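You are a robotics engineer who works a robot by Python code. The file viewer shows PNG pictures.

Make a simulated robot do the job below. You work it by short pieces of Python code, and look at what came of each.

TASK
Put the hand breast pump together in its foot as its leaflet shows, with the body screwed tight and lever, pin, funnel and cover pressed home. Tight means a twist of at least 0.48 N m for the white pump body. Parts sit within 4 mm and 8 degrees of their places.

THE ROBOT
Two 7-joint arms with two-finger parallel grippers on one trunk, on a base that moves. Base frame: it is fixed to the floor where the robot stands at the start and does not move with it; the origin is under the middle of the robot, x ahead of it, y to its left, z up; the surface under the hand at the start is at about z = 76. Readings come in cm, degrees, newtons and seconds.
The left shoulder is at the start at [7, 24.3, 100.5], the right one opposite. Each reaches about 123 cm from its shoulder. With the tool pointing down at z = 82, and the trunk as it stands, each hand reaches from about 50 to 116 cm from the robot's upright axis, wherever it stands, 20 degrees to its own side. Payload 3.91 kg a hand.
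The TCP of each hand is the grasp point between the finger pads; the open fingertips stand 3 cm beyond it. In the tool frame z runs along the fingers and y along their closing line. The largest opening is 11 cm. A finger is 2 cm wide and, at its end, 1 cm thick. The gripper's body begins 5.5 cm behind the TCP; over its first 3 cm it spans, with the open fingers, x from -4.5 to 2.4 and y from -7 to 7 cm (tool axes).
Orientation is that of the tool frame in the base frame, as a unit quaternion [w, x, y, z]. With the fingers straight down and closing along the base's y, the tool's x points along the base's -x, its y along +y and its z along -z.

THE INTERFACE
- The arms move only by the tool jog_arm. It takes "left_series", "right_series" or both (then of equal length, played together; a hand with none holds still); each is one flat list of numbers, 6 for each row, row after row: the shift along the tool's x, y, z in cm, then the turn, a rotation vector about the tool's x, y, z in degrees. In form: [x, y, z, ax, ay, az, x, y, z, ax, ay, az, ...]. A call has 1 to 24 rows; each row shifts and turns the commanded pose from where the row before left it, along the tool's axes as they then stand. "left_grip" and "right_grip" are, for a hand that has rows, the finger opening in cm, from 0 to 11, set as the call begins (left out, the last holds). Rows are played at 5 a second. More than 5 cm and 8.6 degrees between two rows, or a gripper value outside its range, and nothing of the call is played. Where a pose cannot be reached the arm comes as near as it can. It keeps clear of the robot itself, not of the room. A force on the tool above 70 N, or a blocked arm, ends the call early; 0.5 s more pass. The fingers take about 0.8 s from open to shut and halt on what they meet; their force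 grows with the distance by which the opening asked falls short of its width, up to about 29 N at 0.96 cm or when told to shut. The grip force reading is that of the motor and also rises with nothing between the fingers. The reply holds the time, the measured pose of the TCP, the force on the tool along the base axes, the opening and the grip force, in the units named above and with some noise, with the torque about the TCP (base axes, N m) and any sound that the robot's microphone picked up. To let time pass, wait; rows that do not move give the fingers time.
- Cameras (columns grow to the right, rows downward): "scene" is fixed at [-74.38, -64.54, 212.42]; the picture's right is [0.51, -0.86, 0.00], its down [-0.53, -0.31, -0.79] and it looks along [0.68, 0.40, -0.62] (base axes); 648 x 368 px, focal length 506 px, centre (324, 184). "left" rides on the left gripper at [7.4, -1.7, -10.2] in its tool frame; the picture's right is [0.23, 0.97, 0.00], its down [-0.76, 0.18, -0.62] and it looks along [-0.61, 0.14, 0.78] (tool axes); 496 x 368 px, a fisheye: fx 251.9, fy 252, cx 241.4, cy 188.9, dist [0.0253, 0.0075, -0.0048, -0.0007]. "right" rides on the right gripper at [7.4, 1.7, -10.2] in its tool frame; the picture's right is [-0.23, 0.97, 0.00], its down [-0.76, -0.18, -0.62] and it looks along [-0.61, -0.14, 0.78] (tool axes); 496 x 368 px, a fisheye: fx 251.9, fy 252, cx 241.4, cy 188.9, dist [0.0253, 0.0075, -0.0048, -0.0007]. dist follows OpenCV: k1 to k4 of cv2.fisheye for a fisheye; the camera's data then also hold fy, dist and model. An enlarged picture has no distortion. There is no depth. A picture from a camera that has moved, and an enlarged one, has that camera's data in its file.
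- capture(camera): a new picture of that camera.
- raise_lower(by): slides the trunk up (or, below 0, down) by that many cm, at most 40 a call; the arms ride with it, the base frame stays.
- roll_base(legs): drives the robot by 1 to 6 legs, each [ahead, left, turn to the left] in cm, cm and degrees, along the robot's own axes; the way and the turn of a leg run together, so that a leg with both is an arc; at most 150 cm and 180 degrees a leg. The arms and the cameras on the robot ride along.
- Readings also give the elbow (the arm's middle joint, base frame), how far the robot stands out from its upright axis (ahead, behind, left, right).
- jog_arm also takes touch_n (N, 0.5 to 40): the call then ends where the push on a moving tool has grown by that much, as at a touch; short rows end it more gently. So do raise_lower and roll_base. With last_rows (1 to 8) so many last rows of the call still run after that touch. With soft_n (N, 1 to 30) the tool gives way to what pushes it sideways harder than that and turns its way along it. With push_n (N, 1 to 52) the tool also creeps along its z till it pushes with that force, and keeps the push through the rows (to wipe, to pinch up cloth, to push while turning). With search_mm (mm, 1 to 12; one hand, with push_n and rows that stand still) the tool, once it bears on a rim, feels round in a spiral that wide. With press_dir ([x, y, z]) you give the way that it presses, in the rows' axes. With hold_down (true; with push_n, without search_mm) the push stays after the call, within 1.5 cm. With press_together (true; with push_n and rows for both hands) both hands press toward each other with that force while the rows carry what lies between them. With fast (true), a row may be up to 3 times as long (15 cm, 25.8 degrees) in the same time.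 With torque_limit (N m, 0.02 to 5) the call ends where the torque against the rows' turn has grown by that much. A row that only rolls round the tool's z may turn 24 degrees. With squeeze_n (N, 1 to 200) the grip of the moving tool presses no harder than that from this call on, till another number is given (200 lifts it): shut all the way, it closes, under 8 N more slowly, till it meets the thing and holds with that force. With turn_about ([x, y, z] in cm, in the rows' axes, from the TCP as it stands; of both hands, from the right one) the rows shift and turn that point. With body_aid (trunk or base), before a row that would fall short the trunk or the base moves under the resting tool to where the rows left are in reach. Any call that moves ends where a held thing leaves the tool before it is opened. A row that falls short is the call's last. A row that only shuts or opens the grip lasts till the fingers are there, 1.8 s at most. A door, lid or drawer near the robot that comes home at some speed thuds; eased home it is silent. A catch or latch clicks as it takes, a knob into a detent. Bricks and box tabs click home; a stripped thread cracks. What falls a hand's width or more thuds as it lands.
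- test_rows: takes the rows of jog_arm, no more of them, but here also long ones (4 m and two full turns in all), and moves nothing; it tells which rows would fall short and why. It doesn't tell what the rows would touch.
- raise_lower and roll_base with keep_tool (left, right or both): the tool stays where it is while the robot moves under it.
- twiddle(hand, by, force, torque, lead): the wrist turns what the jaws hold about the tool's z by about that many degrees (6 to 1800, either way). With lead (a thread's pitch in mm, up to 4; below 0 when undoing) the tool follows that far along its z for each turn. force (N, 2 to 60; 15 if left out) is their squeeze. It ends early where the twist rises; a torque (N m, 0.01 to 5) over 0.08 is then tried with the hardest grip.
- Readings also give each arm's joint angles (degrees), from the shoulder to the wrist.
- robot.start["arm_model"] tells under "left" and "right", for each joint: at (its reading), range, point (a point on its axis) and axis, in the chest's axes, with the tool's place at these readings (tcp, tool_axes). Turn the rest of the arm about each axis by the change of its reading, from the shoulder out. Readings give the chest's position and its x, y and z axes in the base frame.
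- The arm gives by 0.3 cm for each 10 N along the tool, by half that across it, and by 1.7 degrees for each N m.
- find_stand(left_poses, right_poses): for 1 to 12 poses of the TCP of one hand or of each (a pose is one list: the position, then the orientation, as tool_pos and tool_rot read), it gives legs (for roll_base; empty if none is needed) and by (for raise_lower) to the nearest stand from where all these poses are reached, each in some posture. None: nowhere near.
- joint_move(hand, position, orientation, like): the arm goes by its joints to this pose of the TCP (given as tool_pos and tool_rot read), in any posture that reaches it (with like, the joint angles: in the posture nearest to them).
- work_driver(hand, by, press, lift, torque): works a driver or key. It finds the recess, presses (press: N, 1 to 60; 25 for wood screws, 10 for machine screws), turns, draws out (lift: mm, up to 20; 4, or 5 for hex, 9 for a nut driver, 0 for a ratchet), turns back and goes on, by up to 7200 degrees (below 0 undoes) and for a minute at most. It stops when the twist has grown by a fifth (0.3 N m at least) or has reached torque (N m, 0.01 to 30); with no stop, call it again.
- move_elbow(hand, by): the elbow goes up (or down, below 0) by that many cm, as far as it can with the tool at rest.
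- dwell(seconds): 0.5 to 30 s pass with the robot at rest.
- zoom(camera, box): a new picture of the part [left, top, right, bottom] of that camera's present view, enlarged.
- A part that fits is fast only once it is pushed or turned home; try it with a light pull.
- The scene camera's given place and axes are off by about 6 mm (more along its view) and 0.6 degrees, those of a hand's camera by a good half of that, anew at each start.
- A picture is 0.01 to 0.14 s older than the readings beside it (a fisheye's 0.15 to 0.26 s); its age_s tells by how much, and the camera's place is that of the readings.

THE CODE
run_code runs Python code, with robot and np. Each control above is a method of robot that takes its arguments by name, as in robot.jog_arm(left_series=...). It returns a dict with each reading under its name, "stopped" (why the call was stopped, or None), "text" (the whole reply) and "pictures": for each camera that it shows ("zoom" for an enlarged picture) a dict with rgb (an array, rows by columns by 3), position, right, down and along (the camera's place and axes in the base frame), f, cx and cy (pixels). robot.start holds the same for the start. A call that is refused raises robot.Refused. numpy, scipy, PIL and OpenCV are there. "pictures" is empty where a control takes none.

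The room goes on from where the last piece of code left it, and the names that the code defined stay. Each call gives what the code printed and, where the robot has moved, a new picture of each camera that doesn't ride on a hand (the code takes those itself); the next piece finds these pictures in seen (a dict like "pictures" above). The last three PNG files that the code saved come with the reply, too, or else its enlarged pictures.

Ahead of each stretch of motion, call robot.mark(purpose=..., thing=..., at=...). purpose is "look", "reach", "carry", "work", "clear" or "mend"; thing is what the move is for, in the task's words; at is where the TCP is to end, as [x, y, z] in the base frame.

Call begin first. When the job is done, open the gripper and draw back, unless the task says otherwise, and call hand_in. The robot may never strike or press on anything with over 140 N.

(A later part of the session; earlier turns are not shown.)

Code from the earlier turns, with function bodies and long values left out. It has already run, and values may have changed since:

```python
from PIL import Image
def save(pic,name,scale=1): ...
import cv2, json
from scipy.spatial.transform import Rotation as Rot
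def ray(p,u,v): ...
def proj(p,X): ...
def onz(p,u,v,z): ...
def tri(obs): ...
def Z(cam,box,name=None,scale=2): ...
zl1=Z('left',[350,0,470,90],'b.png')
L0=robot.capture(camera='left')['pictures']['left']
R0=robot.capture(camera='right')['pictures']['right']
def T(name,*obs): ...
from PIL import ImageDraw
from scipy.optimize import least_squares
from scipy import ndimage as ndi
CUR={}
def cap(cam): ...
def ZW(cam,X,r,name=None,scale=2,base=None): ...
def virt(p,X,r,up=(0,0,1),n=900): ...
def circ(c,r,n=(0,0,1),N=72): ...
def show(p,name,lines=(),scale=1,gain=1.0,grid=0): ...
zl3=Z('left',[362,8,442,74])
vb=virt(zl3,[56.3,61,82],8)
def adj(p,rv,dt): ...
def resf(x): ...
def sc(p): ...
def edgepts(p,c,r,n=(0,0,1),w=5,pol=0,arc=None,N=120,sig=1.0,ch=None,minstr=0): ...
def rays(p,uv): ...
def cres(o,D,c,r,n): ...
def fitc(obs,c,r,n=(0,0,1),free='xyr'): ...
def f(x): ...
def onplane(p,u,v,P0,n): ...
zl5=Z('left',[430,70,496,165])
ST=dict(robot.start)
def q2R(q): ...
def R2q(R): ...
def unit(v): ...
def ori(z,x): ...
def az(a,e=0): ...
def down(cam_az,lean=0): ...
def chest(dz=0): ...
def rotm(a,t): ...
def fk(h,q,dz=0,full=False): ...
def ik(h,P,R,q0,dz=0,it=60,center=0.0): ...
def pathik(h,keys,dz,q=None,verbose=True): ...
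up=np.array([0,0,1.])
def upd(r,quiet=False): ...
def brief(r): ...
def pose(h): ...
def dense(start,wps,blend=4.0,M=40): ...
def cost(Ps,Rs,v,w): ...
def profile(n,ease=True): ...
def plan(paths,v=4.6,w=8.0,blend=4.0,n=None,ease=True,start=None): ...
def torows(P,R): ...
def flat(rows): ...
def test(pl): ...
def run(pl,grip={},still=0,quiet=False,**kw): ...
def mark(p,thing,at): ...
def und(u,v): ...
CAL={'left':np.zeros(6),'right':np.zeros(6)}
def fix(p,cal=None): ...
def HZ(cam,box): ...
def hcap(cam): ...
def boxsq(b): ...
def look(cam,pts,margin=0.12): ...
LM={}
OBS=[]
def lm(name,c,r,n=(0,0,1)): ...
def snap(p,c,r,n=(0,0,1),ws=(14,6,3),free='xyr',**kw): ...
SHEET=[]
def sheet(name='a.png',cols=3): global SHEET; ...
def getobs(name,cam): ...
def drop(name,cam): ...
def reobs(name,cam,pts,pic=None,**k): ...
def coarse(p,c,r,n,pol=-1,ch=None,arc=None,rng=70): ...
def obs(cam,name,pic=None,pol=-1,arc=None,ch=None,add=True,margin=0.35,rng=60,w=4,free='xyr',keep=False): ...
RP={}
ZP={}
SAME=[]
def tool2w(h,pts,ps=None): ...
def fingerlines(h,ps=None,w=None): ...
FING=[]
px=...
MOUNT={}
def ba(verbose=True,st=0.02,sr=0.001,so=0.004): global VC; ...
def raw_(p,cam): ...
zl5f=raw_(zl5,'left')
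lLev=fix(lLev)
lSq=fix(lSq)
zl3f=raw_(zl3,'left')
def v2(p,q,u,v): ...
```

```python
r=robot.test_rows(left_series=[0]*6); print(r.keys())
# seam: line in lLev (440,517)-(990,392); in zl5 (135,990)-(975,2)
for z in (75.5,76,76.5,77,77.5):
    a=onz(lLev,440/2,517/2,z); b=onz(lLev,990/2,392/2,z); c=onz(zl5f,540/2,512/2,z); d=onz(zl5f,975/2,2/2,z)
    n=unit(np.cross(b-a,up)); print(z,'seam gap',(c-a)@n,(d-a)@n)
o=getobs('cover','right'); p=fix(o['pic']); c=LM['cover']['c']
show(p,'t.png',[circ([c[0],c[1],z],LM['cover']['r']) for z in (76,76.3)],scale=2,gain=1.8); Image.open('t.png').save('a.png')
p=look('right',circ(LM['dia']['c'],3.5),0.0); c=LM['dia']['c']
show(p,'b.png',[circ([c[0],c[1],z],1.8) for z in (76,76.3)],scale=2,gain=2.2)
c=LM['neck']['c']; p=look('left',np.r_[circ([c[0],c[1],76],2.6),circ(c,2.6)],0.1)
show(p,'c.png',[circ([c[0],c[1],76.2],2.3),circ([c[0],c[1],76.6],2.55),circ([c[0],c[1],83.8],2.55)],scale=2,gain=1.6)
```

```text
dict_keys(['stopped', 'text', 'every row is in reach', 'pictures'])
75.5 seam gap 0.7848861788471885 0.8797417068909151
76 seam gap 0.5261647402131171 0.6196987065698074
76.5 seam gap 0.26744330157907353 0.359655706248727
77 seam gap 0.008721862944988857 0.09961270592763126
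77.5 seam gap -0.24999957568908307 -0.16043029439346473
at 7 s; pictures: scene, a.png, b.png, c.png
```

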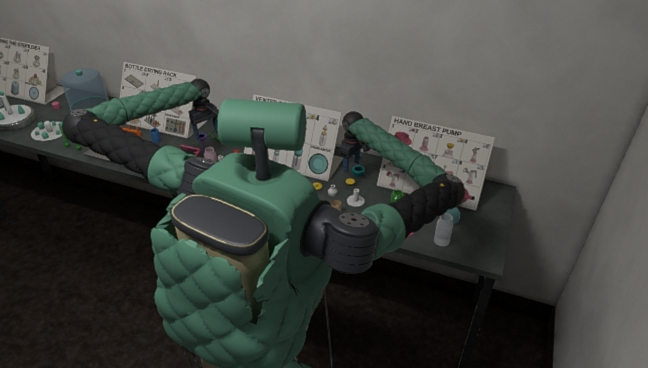

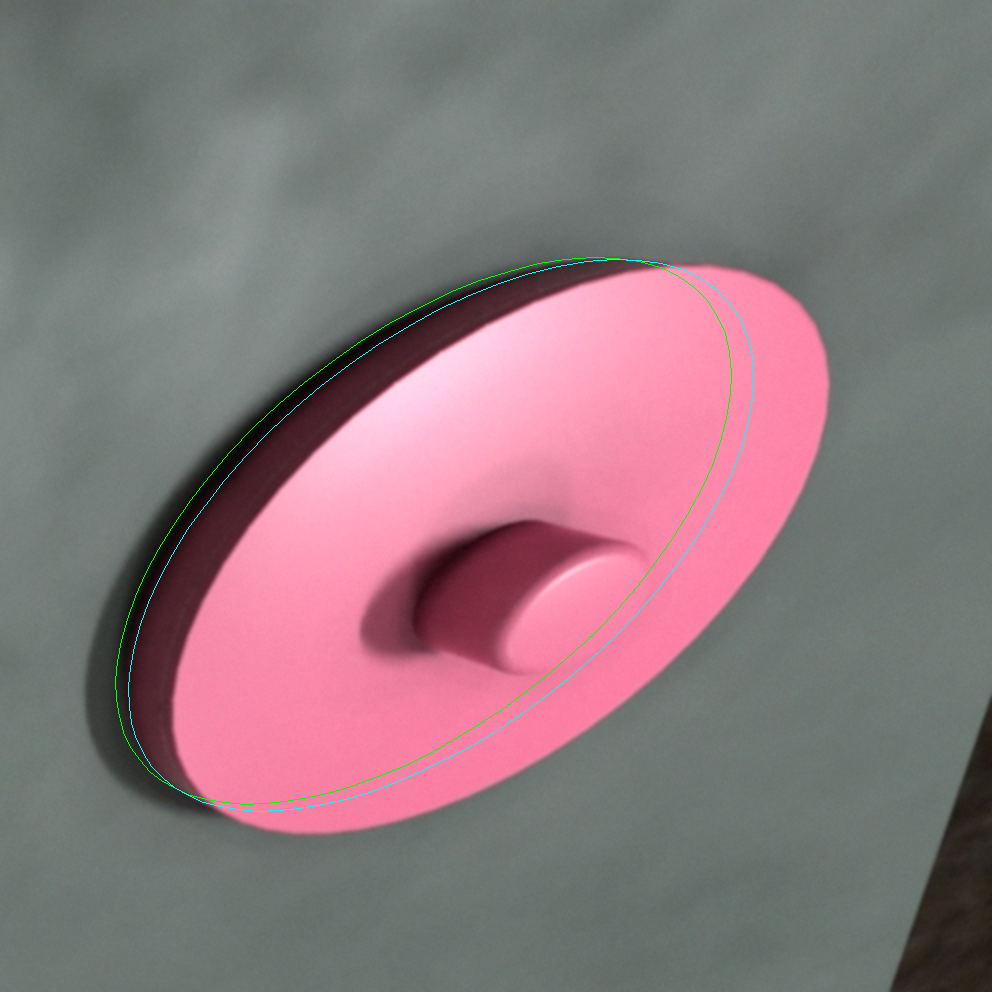

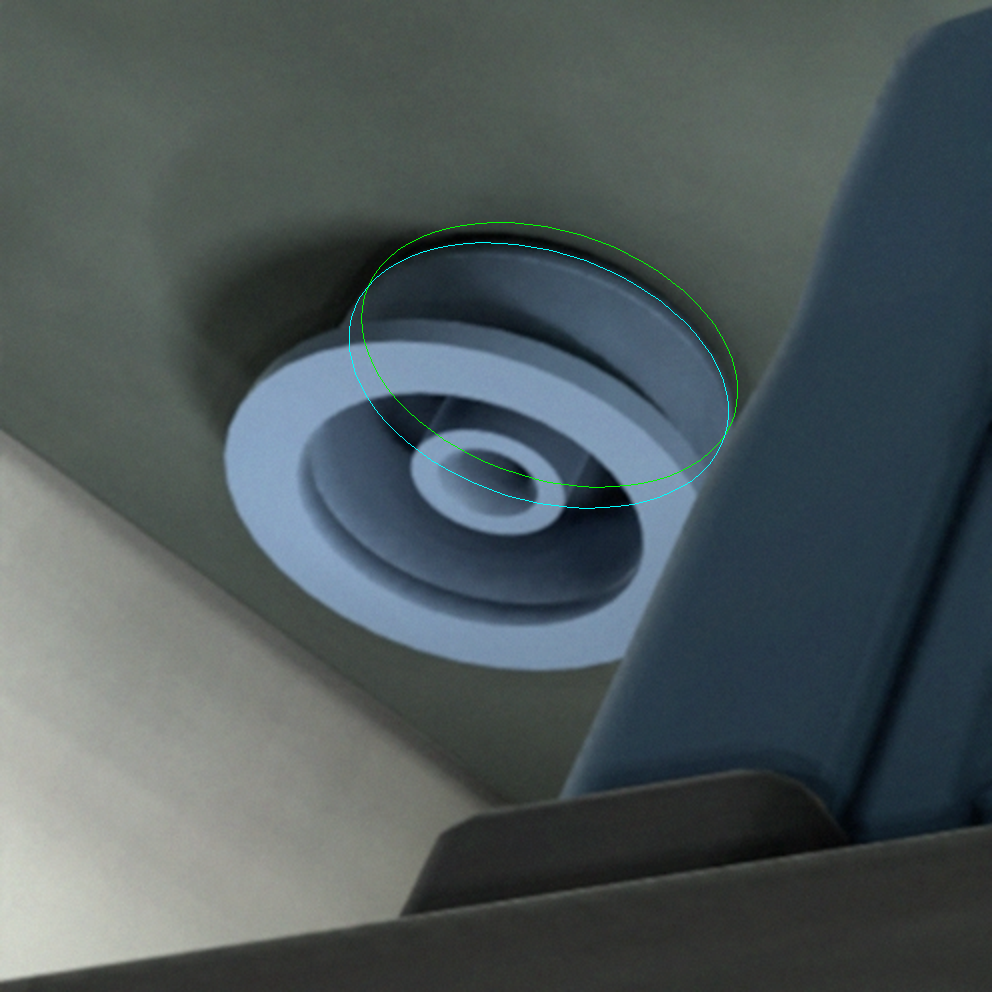

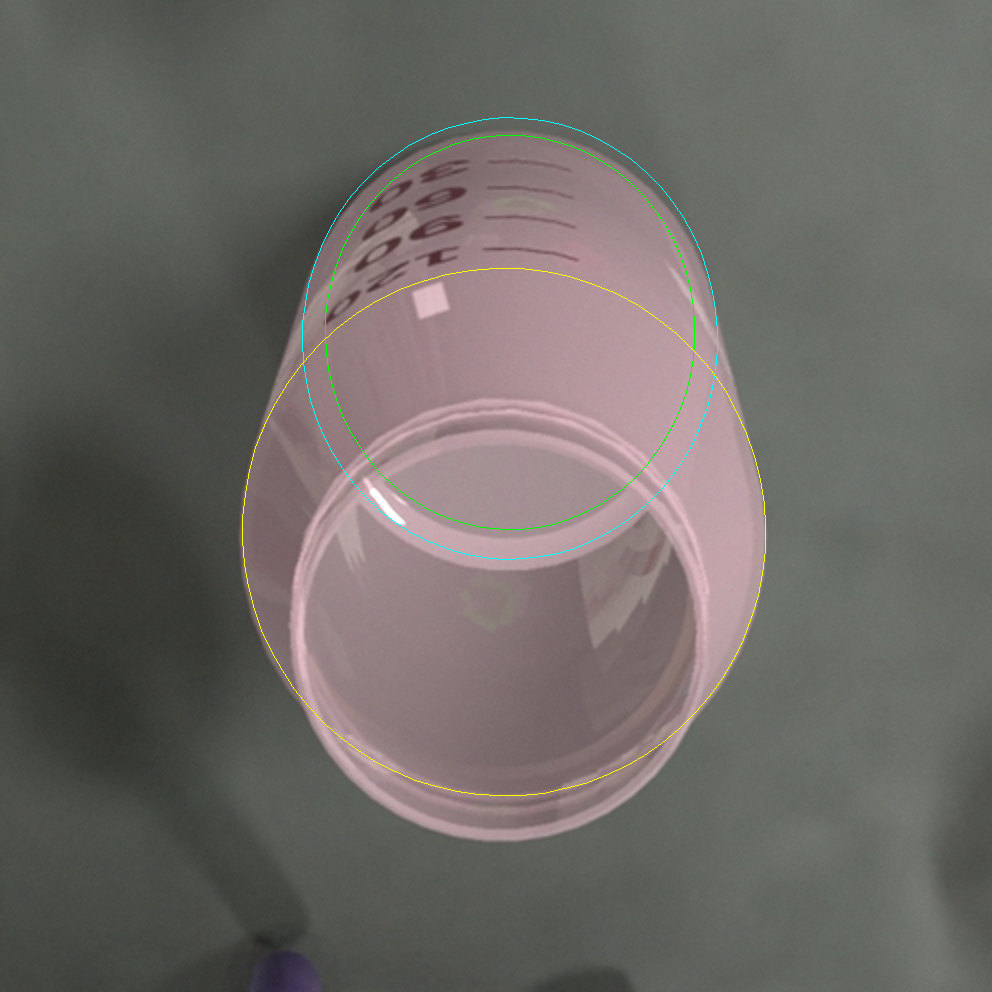

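```python
def ortho(p,c,z,half,res=0.04):
    g=np.arange(-half,half,res); X,Y=np.meshgrid(g,g); P=np.stack([c[0]-Y,c[1]-X,0*X+z],-1).reshape(-1,3)
    uv=proj(p,P).reshape(len(g),len(g),2).astype(np.float32)
    return cv2.remap(p['rgb'],uv[...,0],uv[...,1],cv2.INTER_LINEAR)
def stereo(p,q,c,half=2.5,zs=np.arange(75,78.6,0.1)):
    out=[]
    for z in zs:
        a=ortho(p,c,z,half).mean(2); b=ortho(q,c,z,half).mean(2)
        hp=lambda x: ndi.gaussian_filter(x,2.5)-ndi.gaussian_filter(x,12)
        a,b=hp(a)[12:-12,12:-12],hp(b)[12:-12,12:-12]; out.append(np.corrcoef(a.ravel(),b.ravel())[0,1])
    i=np.argmax(out); return round(zs[i],2),round(out[i],2)
zl1f=raw_(zl1,'left')
for c,pp in [((50,66),zl1f),((48,60),zl1f),((52,80.5),zl1f),((66,78),zl5f),((67,86),zl5f),((55,88),zl5f),((67,73),zl5f)]:
    q=look('left',circ([c[0],c[1],76.5],4.5),0.05); print(c,stereo(pp,q,c))
q=look('left',circ([61,87,76.5],10),0.05)
ims=[np.hstack([ortho(zl5f,(61,87),z,10),ortho(q,(61,87),z,10)]) for z in (76.25,78.0)]
Image.fromarray(np.clip(np.vstack(ims)*1.6,0,255).astype(np.uint8)).save('a.png')
```

```text
(50, 66) (np.float64(77.4), np.float64(0.18))
(48, 60) (np.float64(77.0), np.float64(0.8))
(52, 80.5) (np.float64(76.4), np.float64(0.31))
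(66, 78) (np.float64(75.0), np.float64(0.1))
(67, 86) (np.float64(78.5), np.float64(0.11))
(55, 88) (np.float64(77.1), np.float64(0.95))
numpy/lib/_function_base_impl.py:3065: RuntimeWarning: invalid value encountered in divide
  c /= stddev[:, None]
numpy/lib/_function_base_impl.py:3066: RuntimeWarning: invalid value encountered in divide
  c /= stddev[None, :]
(67, 73) (np.float64(75.0), np.float64(nan))
at 7 s; pictures: a.png
```

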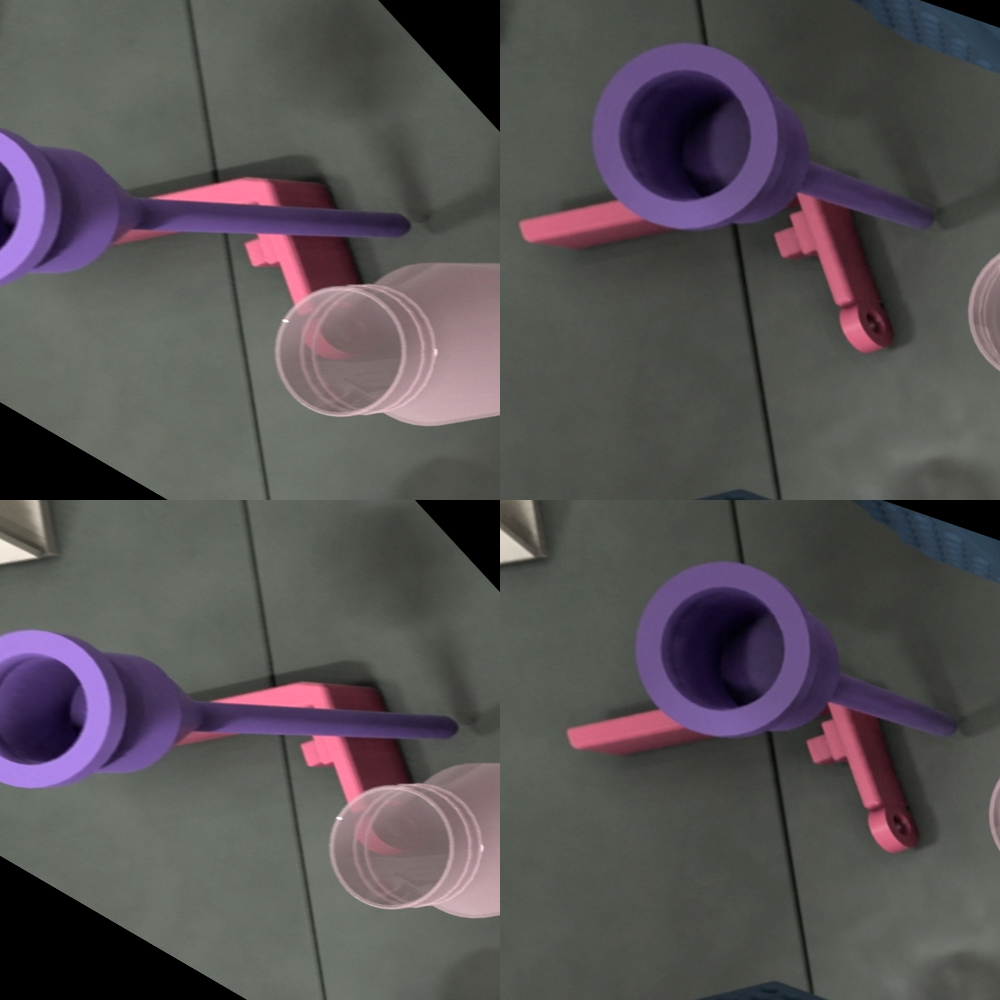

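```python
def mount(s):
    a=np.radians(13.13); e=np.radians(38.52)
    al=np.array([-np.sin(e)*np.cos(a),s*np.sin(e)*np.sin(a),np.cos(e)]); rt=np.array([s*np.sin(a),np.cos(a),0]); dn=np.cross(al,rt)
    return np.array([7.40,-s*1.727,-10.2]),np.stack([rt,dn,al],1)
MOUNT={'left':mount(1),'right':mount(-1)}
DEV={'left':[],'right':[]}
def campose(raw,h):
    M=np.array([raw['right'],raw['down'],raw['along']]).T; U,_,Vt=np.linalg.svd(M); M=U@Vt
    R=M@MOUNT[h][1].T; return np.array(raw['position'])-R@MOUNT[h][0],R
def readpose(h): return np.array(ST[h+'_tool_pos'],float),q2R(ST[h+'_tool_rot'])
def pose(h):
    if h not in CUR or CUR[h].get('t')!=ST['t']:
        p=robot.capture(camera=h)['pictures'][h]; p['cam']=h; p['t']=ST['t']; p['hand']=campose(p,h); CUR[h]=fix(p)
        P,R=readpose(h); DEV[h].append(np.r_[R.T@(P-p['hand'][0]),np.degrees(Rot.from_matrix(p['hand'][1].T@R).as_rotvec())])
    return campose(CUR[h]['raw'],h)
def hcap(h):
    CUR.pop(h,None); pose(h); return CUR[h]
for h in ('left','right'):
    hcap(h); print(h,pose(h)[0],readpose(h)[0],DEV[h][-1])
    print('  t0',campose({'left':L0,'right':R0}[h],h)[0],robot.start[h+'_tool_pos'])
ba(verbose=['neck','valve','cup','dia','cover'])
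```

```text
left [58.174 71.942 95.632] [58.05 72.05 95.74] [-0.059  0.153 -0.108 -0.099  0.044  0.09 ]
  t0 [ 67.845  43.872 101.407] [67.78, 43.92, 101.55]
right [78.557 12.382 88.088] [78.62 12.39 88.13] [-0.016 -0.061 -0.042 -0.009  0.247  0.054]
  t0 [ 74.885 -19.085 100.175] [74.84, -19.0, 100.16]
left cal [ 0.191 -0.345  0.234] [ 0.177 -0.124 -0.195] sd [0.031 0.048 0.088] [0.082 0.074 0.06 ]
right cal [-0.331 -0.037 -0.284] [ 0.247 -0.032  0.148] sd [0.027 0.05  0.088] [0.088 0.056 0.06 ]
  cover      [56.497 18.632 77.15   3.894] sd [0.039 0.03  0.097 0.005] views 2
  cup        [56.535 61.003 85.144  2.165] sd [0.034 0.043 0.122 0.006] views 2
  dia        [96.949 19.391 78.122  2.192] sd [0.079 0.062 0.118 0.006] views 2
  neck       [58.04  71.622 86.044  1.87 ] sd [0.039 0.065 0.124 0.006] views 2
  valve      [78.497 12.525 77.766  1.864] sd [0.039 0.035 0.098 0.003] views 3
  poor: [] finger [0.965 0.138 2.968]
  view corr rms 0.021143057535976964 0.03117517007742214
at 7 s; pictures: none, as the robot has not moved
```

```python
mark('reach','pink bottle (left hand) and yellow valve (right hand)',[58.05,71.65,84.2])
pl=plan({'left':[([58.05,71.65,84.2],down(250))],'right':[([78.5,12.525,80.25],down(262))]},v=3.0)
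r=run(pl)
for h in ('left','right'): print(h,pose(h)[0],pose(h)[1][:,2])
W=dict(rng=40)
obs('right','valve',ch=[1,1,-1],arc=[(-150,-30),(30,150)]); obs('left','neck',ch=[1,0,0]); obs('right','wsmall',margin=0.9); obs('left','purple',ch=[0,0,1],arc=[(180,360)])
sheet('a.png',2); save(CUR['left'],'b.png',2); save(CUR['right'],'c.png',2)
```

```text
t 8.4 stopped: None
  left [57.63, 71.95, 84.26] z [-0.005 -0.003 -1.   ] x [-0.344 -0.939  0.005] open 8.01 gf 0.0 F [0.6, -0.4, -0.7] T [0.01, 0.0, -0.01] q [50.4, 90.9, -68.7, 103.2, 86.2, -71.7, 83.0] elb [9.66, 78.45, 120.19]
  right [78.69, 12.53, 80.39] z [ 0.003 -0.    -1.   ] x [-0.137 -0.991 -0.   ] open 6.44 gf 0.1 F [0.1, 0.2, -0.1] T [0.02, 0.03, 0.03] q [69.1, 13.7, -83.3, 84.5, 69.2, -89.0, -12.6] elb [56.99, -33.55, 102.19]
  text: left joints allow a turn about the tool's z of: [250.0, -90.0] | right joints allow a turn about the tool's z of: [210.0, -160.0]
left [57.778 71.721 84.237] [-0.002 -0.004 -1.   ]
right [78.691 12.628 80.383] [ 0.005 -0.    -1.   ]
valve        r c [78.688 12.577 77.766] r 1.846 e 0.0021 n 74 d [0.191 0.052 0.   ]
neck         l c [57.98  71.696 86.044] r 1.821 e 0.0003 n 114 d [-0.059  0.074  0.   ]
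wsmall       r c [69.618 15.94  80.002] r 0.889 e 0.0000 n 120 d [0.266 0.019 0.   ]
purple       l c [63.217 80.762 88.121] r 2.228 e 0.0103 n 40 d [1.146 1.599 0.   ]
at 8 s; pictures: scene, a.png, b.png, c.png
```

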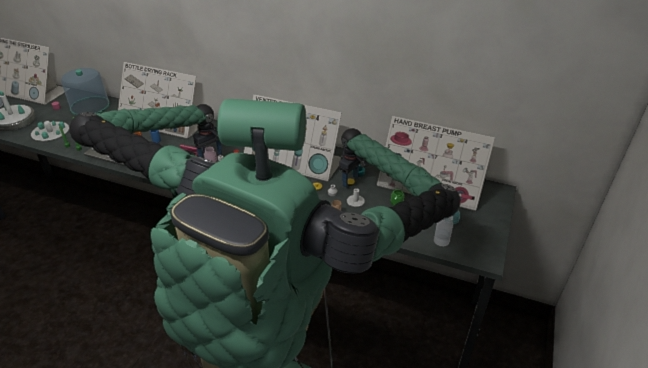

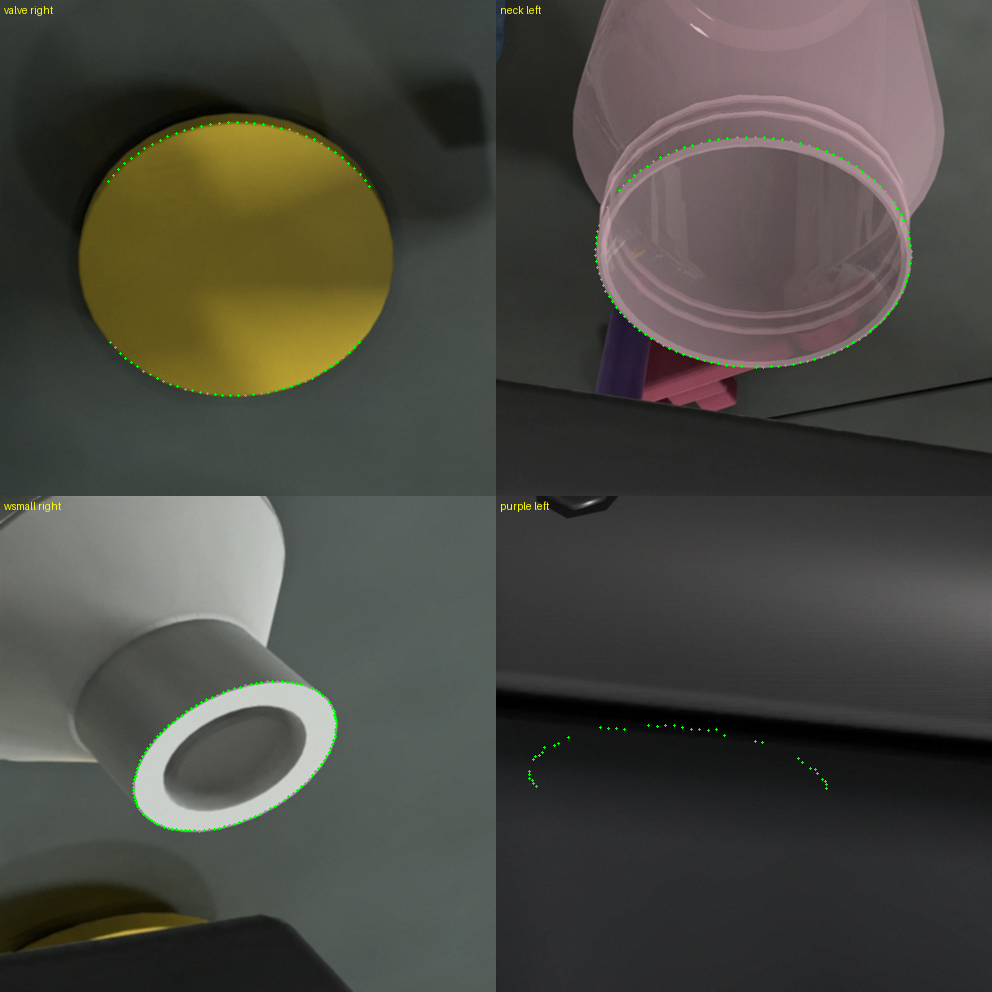

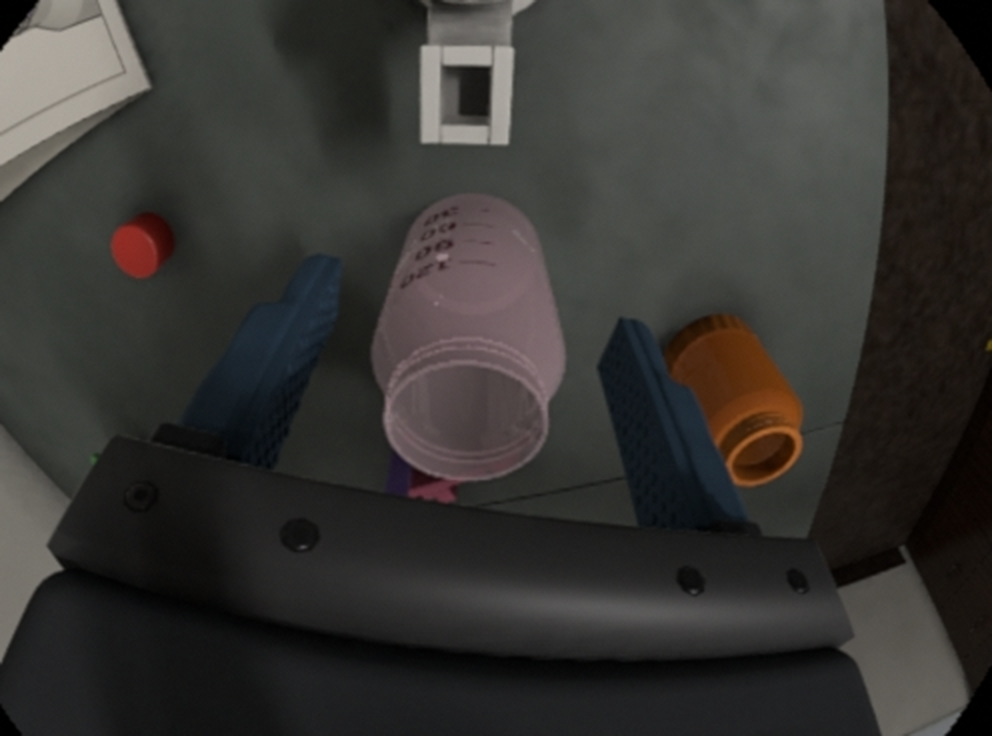

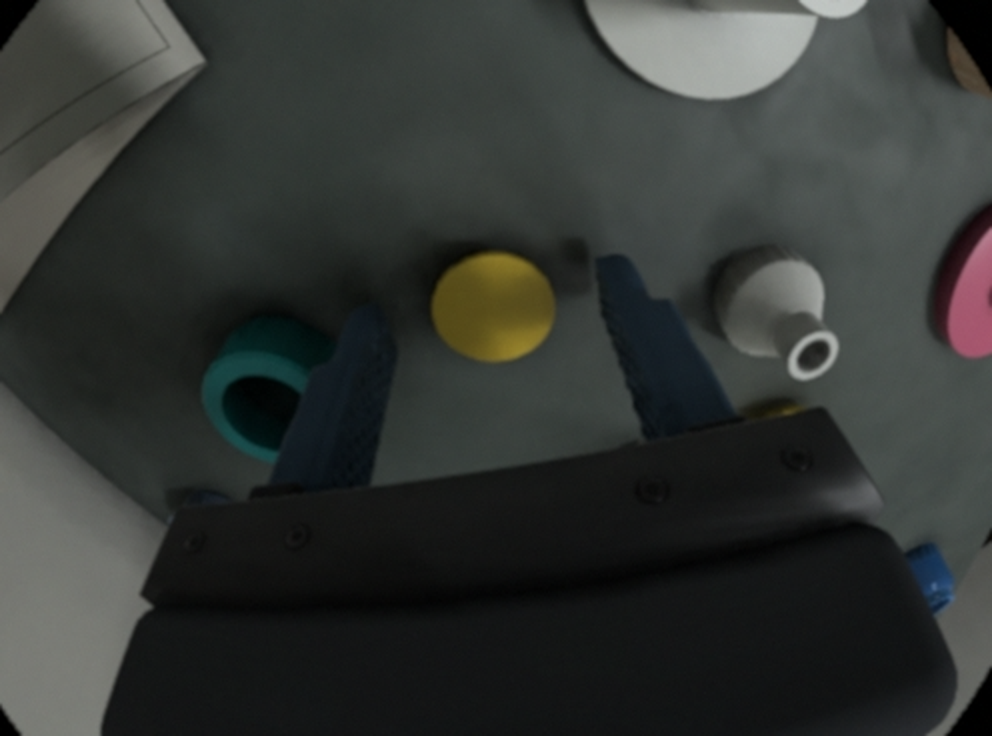

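```python
drop('purple','left')
S={'left':[],'right':[]}
for i in range(6):
    upd(robot.dwell(seconds=0.5),quiet=True)
    for h in S:
        a=readpose(h); b=pose(h); S[h].append(np.r_[a[0],np.degrees(a[1][:2,2]),b[0],np.degrees(b[1][:2,2])])
for h in S:
    print(h); print(np.array(S[h])); print('sd',np.std(S[h],axis=0)); print('mean',np.mean(S[h],axis=0))
print(ST['t'])
```

```text
left
[[57.65  71.96  84.22  -0.282 -0.197 57.802 71.732 84.198 -0.095 -0.231]
 [57.65  71.96  84.24  -0.122 -0.225 57.793 71.732 84.208 -0.088 -0.229]
 [57.65  71.96  84.24  -0.122 -0.225 57.793 71.732 84.218 -0.088 -0.229]
 [57.65  71.96  84.24  -0.122 -0.225 57.793 71.732 84.208 -0.088 -0.229]
 [57.64  71.96  84.24  -0.122 -0.225 57.793 71.732 84.208 -0.088 -0.229]
 [57.64  71.96  84.24  -0.122 -0.225 57.793 71.732 84.208 -0.088 -0.229]]
sd [0.005 0.    0.007 0.059 0.011 0.003 0.    0.006 0.003 0.001]
mean [57.647 71.96  84.237 -0.149 -0.22  57.794 71.732 84.208 -0.089 -0.23 ]
right
[[78.71  12.51  80.38   0.162 -0.011 78.715 12.607 80.384  0.312 -0.011]
 [78.71  12.51  80.39   0.162 -0.011 78.715 12.608 80.394  0.318 -0.012]
 [78.71  12.51  80.39   0.162 -0.011 78.715 12.608 80.394  0.318 -0.012]
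 [78.71  12.51  80.39   0.162 -0.011 78.715 12.608 80.394  0.314 -0.011]
 [78.71  12.51  80.39   0.162 -0.011 78.715 12.608 80.394  0.314 -0.011]
 [78.71  12.51  80.39   0.162 -0.011 78.715 12.608 80.394  0.314 -0.011]]
sd [0.    0.    0.004 0.    0.    0.    0.    0.004 0.002 0.   ]
mean [78.71  12.51  80.388  0.162 -0.011 78.715 12.608 80.392  0.315 -0.011]
11.4
at 11 s; pictures: scene
```

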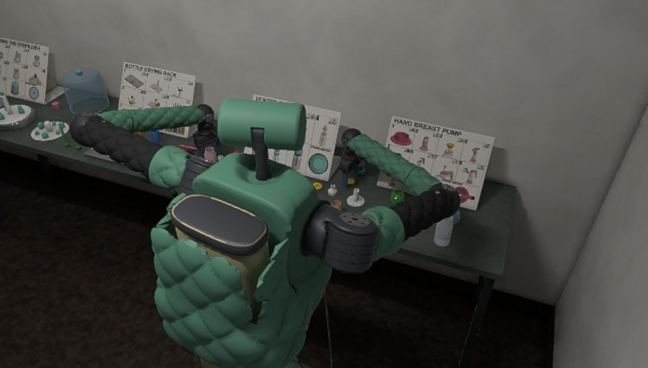

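```python
ba.__defaults__=(True,0.1,0.002,0.004)
ba(verbose=['neck','valve','cup','dia','cover','wsmall'])
def intool(o,r=None,n=None,free='xyz',show_=True):
    """circle of an observation in the tool frame of its own view"""
    p=fix(o['pic']); P,R=campose(p['raw'],o['cam']); L=LM[o['name']]
    c,r,n,e=fitc([(p,o['uv'])],o['c'],r or L['r'],o['n'] if n is None else n,free=free)
    if show_: print(o['name'],'in tool',R.T@(c-P),'n',R.T@n,'r %.3f'%r,'e %.4f'%e,'| world',c,n)
    return R.T@(c-P),R.T@n,c,n
a=intool(getobs('valve','right')); b=intool(getobs('neck','left'))
```

```text
left cal [ 0.172 -0.39   0.347] [ 0.12  -0.107 -0.224] sd [0.038 0.052 0.138] [0.1   0.109 0.102]
right cal [-0.25  -0.012 -0.367] [ 0.248 -0.156  0.144] sd [0.035 0.055 0.146] [0.11  0.094 0.093]
  cover      [56.588 18.655 77.167  3.885] sd [0.069 0.068 0.155 0.009] views 2
  cup        [56.536 61.177 84.763  2.186] sd [0.064 0.095 0.197 0.012] views 2
  dia        [97.047 19.424 78.09   2.194] sd [0.121 0.099 0.171 0.008] views 2
  neck       [58.05  71.886 85.693  1.887] sd [0.072 0.134 0.193 0.011] views 3
  valve      [78.553 12.555 77.755  1.863] sd [0.075 0.07  0.154 0.005] views 4
  wsmall     [69.413 15.955 80.007  0.896] sd [0.067 0.068 0.15  0.003] views 3
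  poor: [] finger [0.962 0.117 2.968]
  view corr rms 0.07570823735785613 0.03260750179250842
valve in tool [0.001 0.05  2.66 ] n [-0.    -0.005 -1.   ] r 1.863 e 0.0020 | world [78.655 12.634 77.723] [0. 0. 1.]
neck in tool [-0.357 -0.154 -1.411] n [ 0.005  0.    -1.   ] r 1.887 e 0.0009 | world [58.047 72.009 85.647] [0. 0. 1.]
at 11 s; pictures: none, as the robot has not moved
```

```python
def jog(quiet=False,**kw):
    for k in list(kw):
        if k.endswith('_series'): kw[k]=flat(kw[k])
    return upd(robot.jog_arm(**kw),quiet)
Z6=[0]*6
r=jog(left_series=[[-0.3,-0.15,0,0,0,0],Z6,Z6,Z6],right_series=[[0,0.05,0.15,0,0,0],Z6,Z6,Z6],left_grip=4.1,right_grip=3.25)
hcap('left'); hcap('right')
a=intool(obs('right','valve',ch=[1,1,-1],arc=[(-150,-30),(30,150)],add=False)); b=intool(obs('left','neck',ch=[1,0,0],add=False))
sheet('a.png',2)
```

```text
t 12.3 stopped: None
  left [57.91, 72.05, 84.28] z [-0.008  0.001 -1.   ] x [-0.344 -0.939  0.001] open 5.04 gf 27.6 F [0.7, -0.2, 0.7] T [0.01, -0.03, 0.01] q [50.5, 90.5, -68.5, 102.6, 85.8, -72.4, 82.8] elb [10.21, 78.49, 119.81]
  right [78.71, 12.54, 80.34] z [ 0.003 -0.    -1.   ] x [-0.137 -0.991 -0.   ] open 3.59 gf 9.1 F [0.2, -0.5, 0.6] T [-0.01, 0.0, -0.04] q [69.1, 13.7, -83.4, 84.4, 69.2, -89.0, -12.6] elb [56.87, -33.37, 101.99]
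  text: left joints allow a turn about the tool's z of: [250.0, -90.0] | right joints allow a turn about the tool's z of: [210.0, -160.0]
valve        r c [78.717 12.554 77.755] r 1.916 e 0.0063 n 71 d [ 0.164 -0.001  0.   ]
valve in tool [0.293 0.041 2.219] n [ 0.    -0.005 -1.   ] r 1.863 e 0.0059 | world [78.645 12.351 78.115] [0. 0. 1.]
neck         l c [58.169 71.933 85.693] r 1.881 e 0.0026 n 115 d [0.119 0.048 0.   ]
neck in tool [-0.055 -0.014 -1.443] n [ 0.001  0.009 -1.   ] r 1.887 e 0.0022 | world [58.173 71.961 85.663] [0. 0. 1.]
at 12 s; pictures: scene, a.png
```

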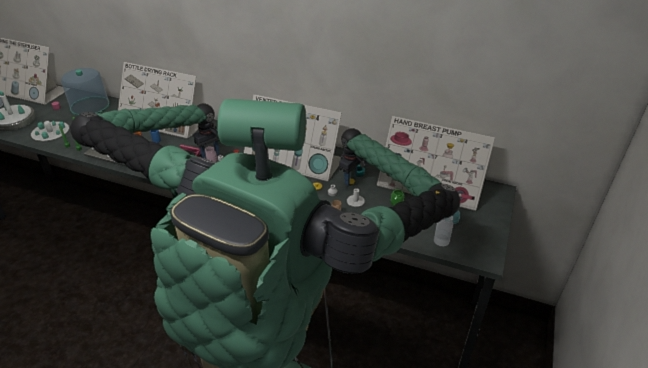

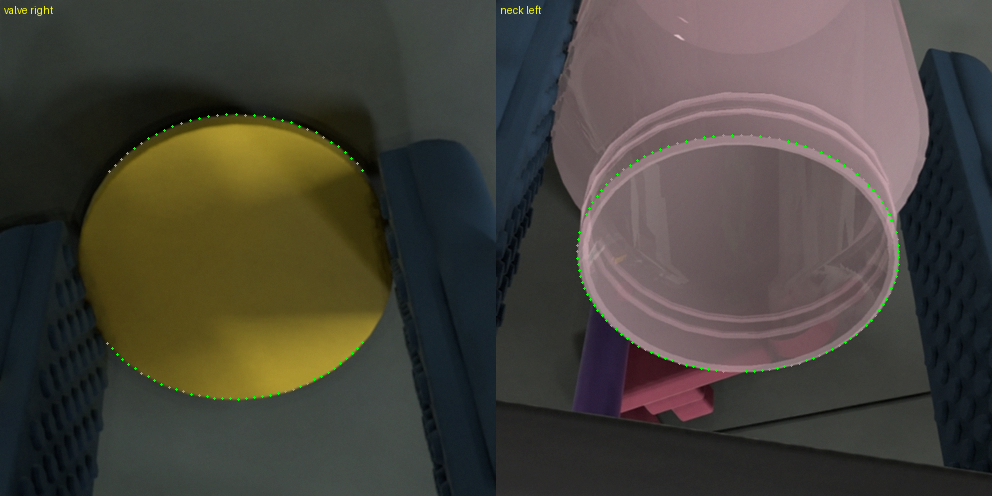

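```python
BOT=b[0]
PL,RL=pose('left'); PR,RR=pose('right')
F=np.array([65.05,-18.35,0])
pl=plan({'left':[(PL+[0,0,14],RL,5),([64,-5,96],down(178),10),(F+[0,0,89],down(170))],'right':[(PR+[0,0,13],RR,6),([68,-24,97],down(262),8),([65,-38,97],down(262))]})
test(pl)
mark('carry','pink bottle',F+[0,0,89])
r=run(pl)
hcap('left'); hcap('right'); save(CUR['left'],'b.png',2); save(CUR['right'],'c.png',2)
```

```text
rows 24 test: every row is in reach
t 18.3 stopped: None
  left [65.4, -18.15, 89.27] z [ 0.002 -0.004 -1.   ] x [-0.986  0.167 -0.002] open 5.04 gf 27.6 F [0.3, -0.3, -0.9] T [0.0, -0.01, 0.0] q [72.3, 12.0, -83.1, 101.2, 73.0, -95.7, 77.6] elb [58.38, 31.9, 104.57]
  right [64.77, -38.1, 96.83] z [-0.005  0.003 -1.   ] x [-0.141 -0.99  -0.002] open 3.59 gf 8.4 F [0.5, 0.7, 0.7] T [0.0, 0.0, -0.01] q [71.1, 68.9, -72.4, 120.0, 84.0, -93.3, -32.1] elb [29.12, -73.44, 114.07]
  text: left joints allow a turn about the tool's z of: [250.0, -100.0] | right joints allow a turn about the tool's z of: [200.0, -140.0]
at 18 s; pictures: scene, b.png, c.png
```

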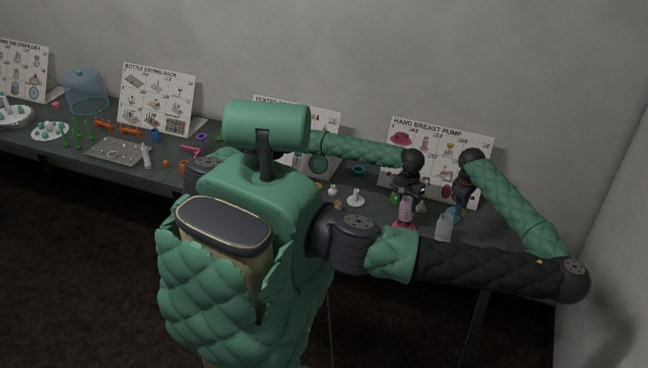

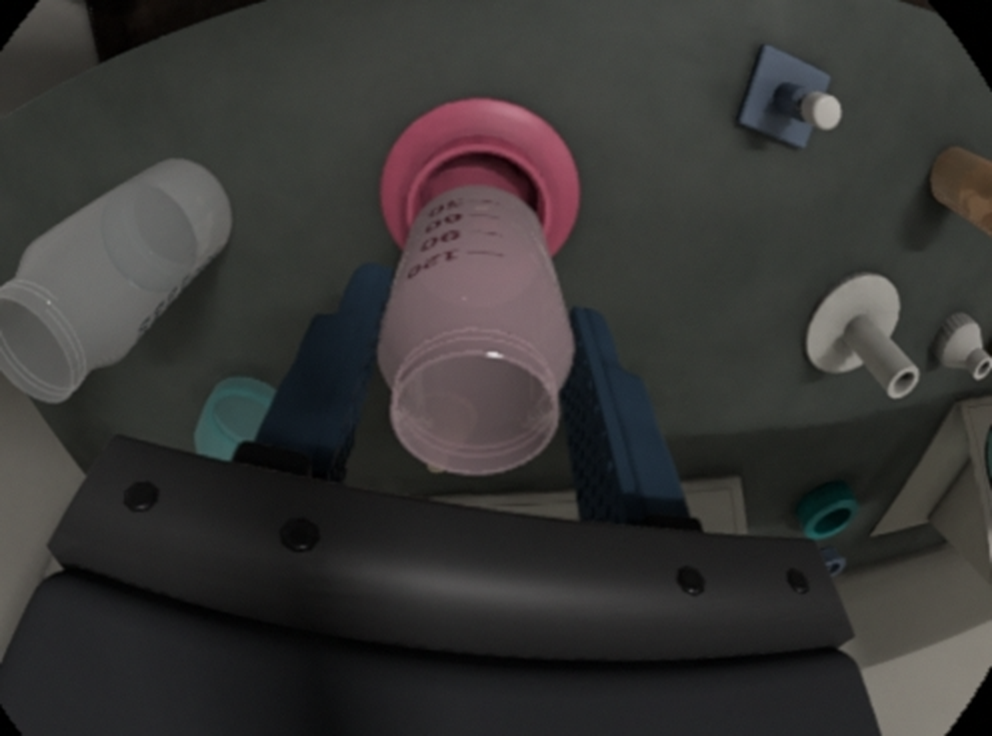

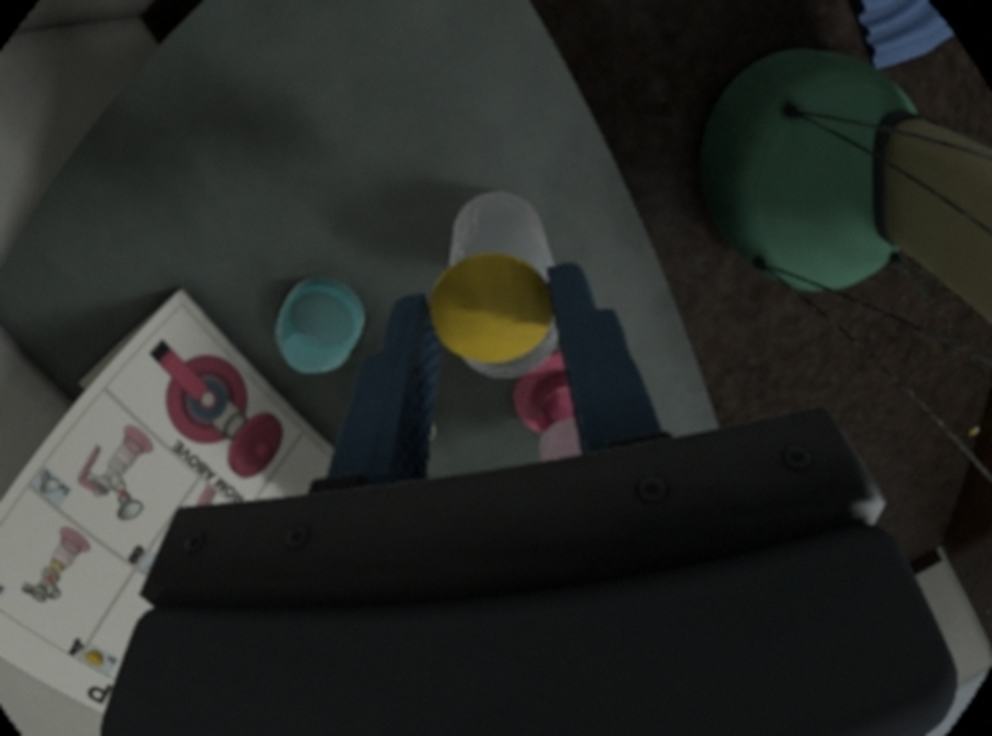

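```python
lm('flange',[65.05,-18.35,76.2],4.58); lm('ring',[65.05,-18.35,78.5],3.03); lm('pinhead',[57.9,-4.9,80],0.72)
obs('left','flange',ch=[1,0,0],arc=[(160,20)]); obs('left','ring',ch=[1,0,0],arc=[(180,360)],rng=30); obs('left','wtube',margin=0.9); obs('left','wsmall',margin=0.9)
obs('left','pinhead',margin=2,rng=90); obs('right','flange',ch=[1,0,0],arc=[(110,260)])
sheet()
sLev=sc(Z('scene',[170,132,216,168])); show(sLev,'b.png',scale=2,gain=1.4,grid=100)
sB=sc(Z('scene',[385,190,425,238])); show(sB,'c.png',scale=2,gain=1.4,grid=100)
```

```text
flange       l c [ 65.029 -18.366  76.2  ] r 4.637 e 0.0003 n 72 d [-0.021 -0.016  0.   ]
ring         l c [ 65.054 -18.366  78.5  ] r 3.080 e 0.0038 n 55 d [ 0.004 -0.016  0.   ]
wtube        l c [69.706  5.114 82.101] r 1.099 e 0.0002 n 117 d [0.06  0.005 0.   ]
wsmall       l c [69.465 15.953 80.007] r 0.898 e 0.0000 n 116 d [ 0.053 -0.001  0.   ]
pinhead      l c [58.045 -4.747 80.   ] r 0.736 e 0.0040 n 88 d [0.145 0.153 0.   ]
flange       r c [ 65.174 -18.068  76.2  ] r 4.605 e 0.0078 n 41 d [0.124 0.282 0.   ]
at 18 s; pictures: a.png, b.png, c.png
```

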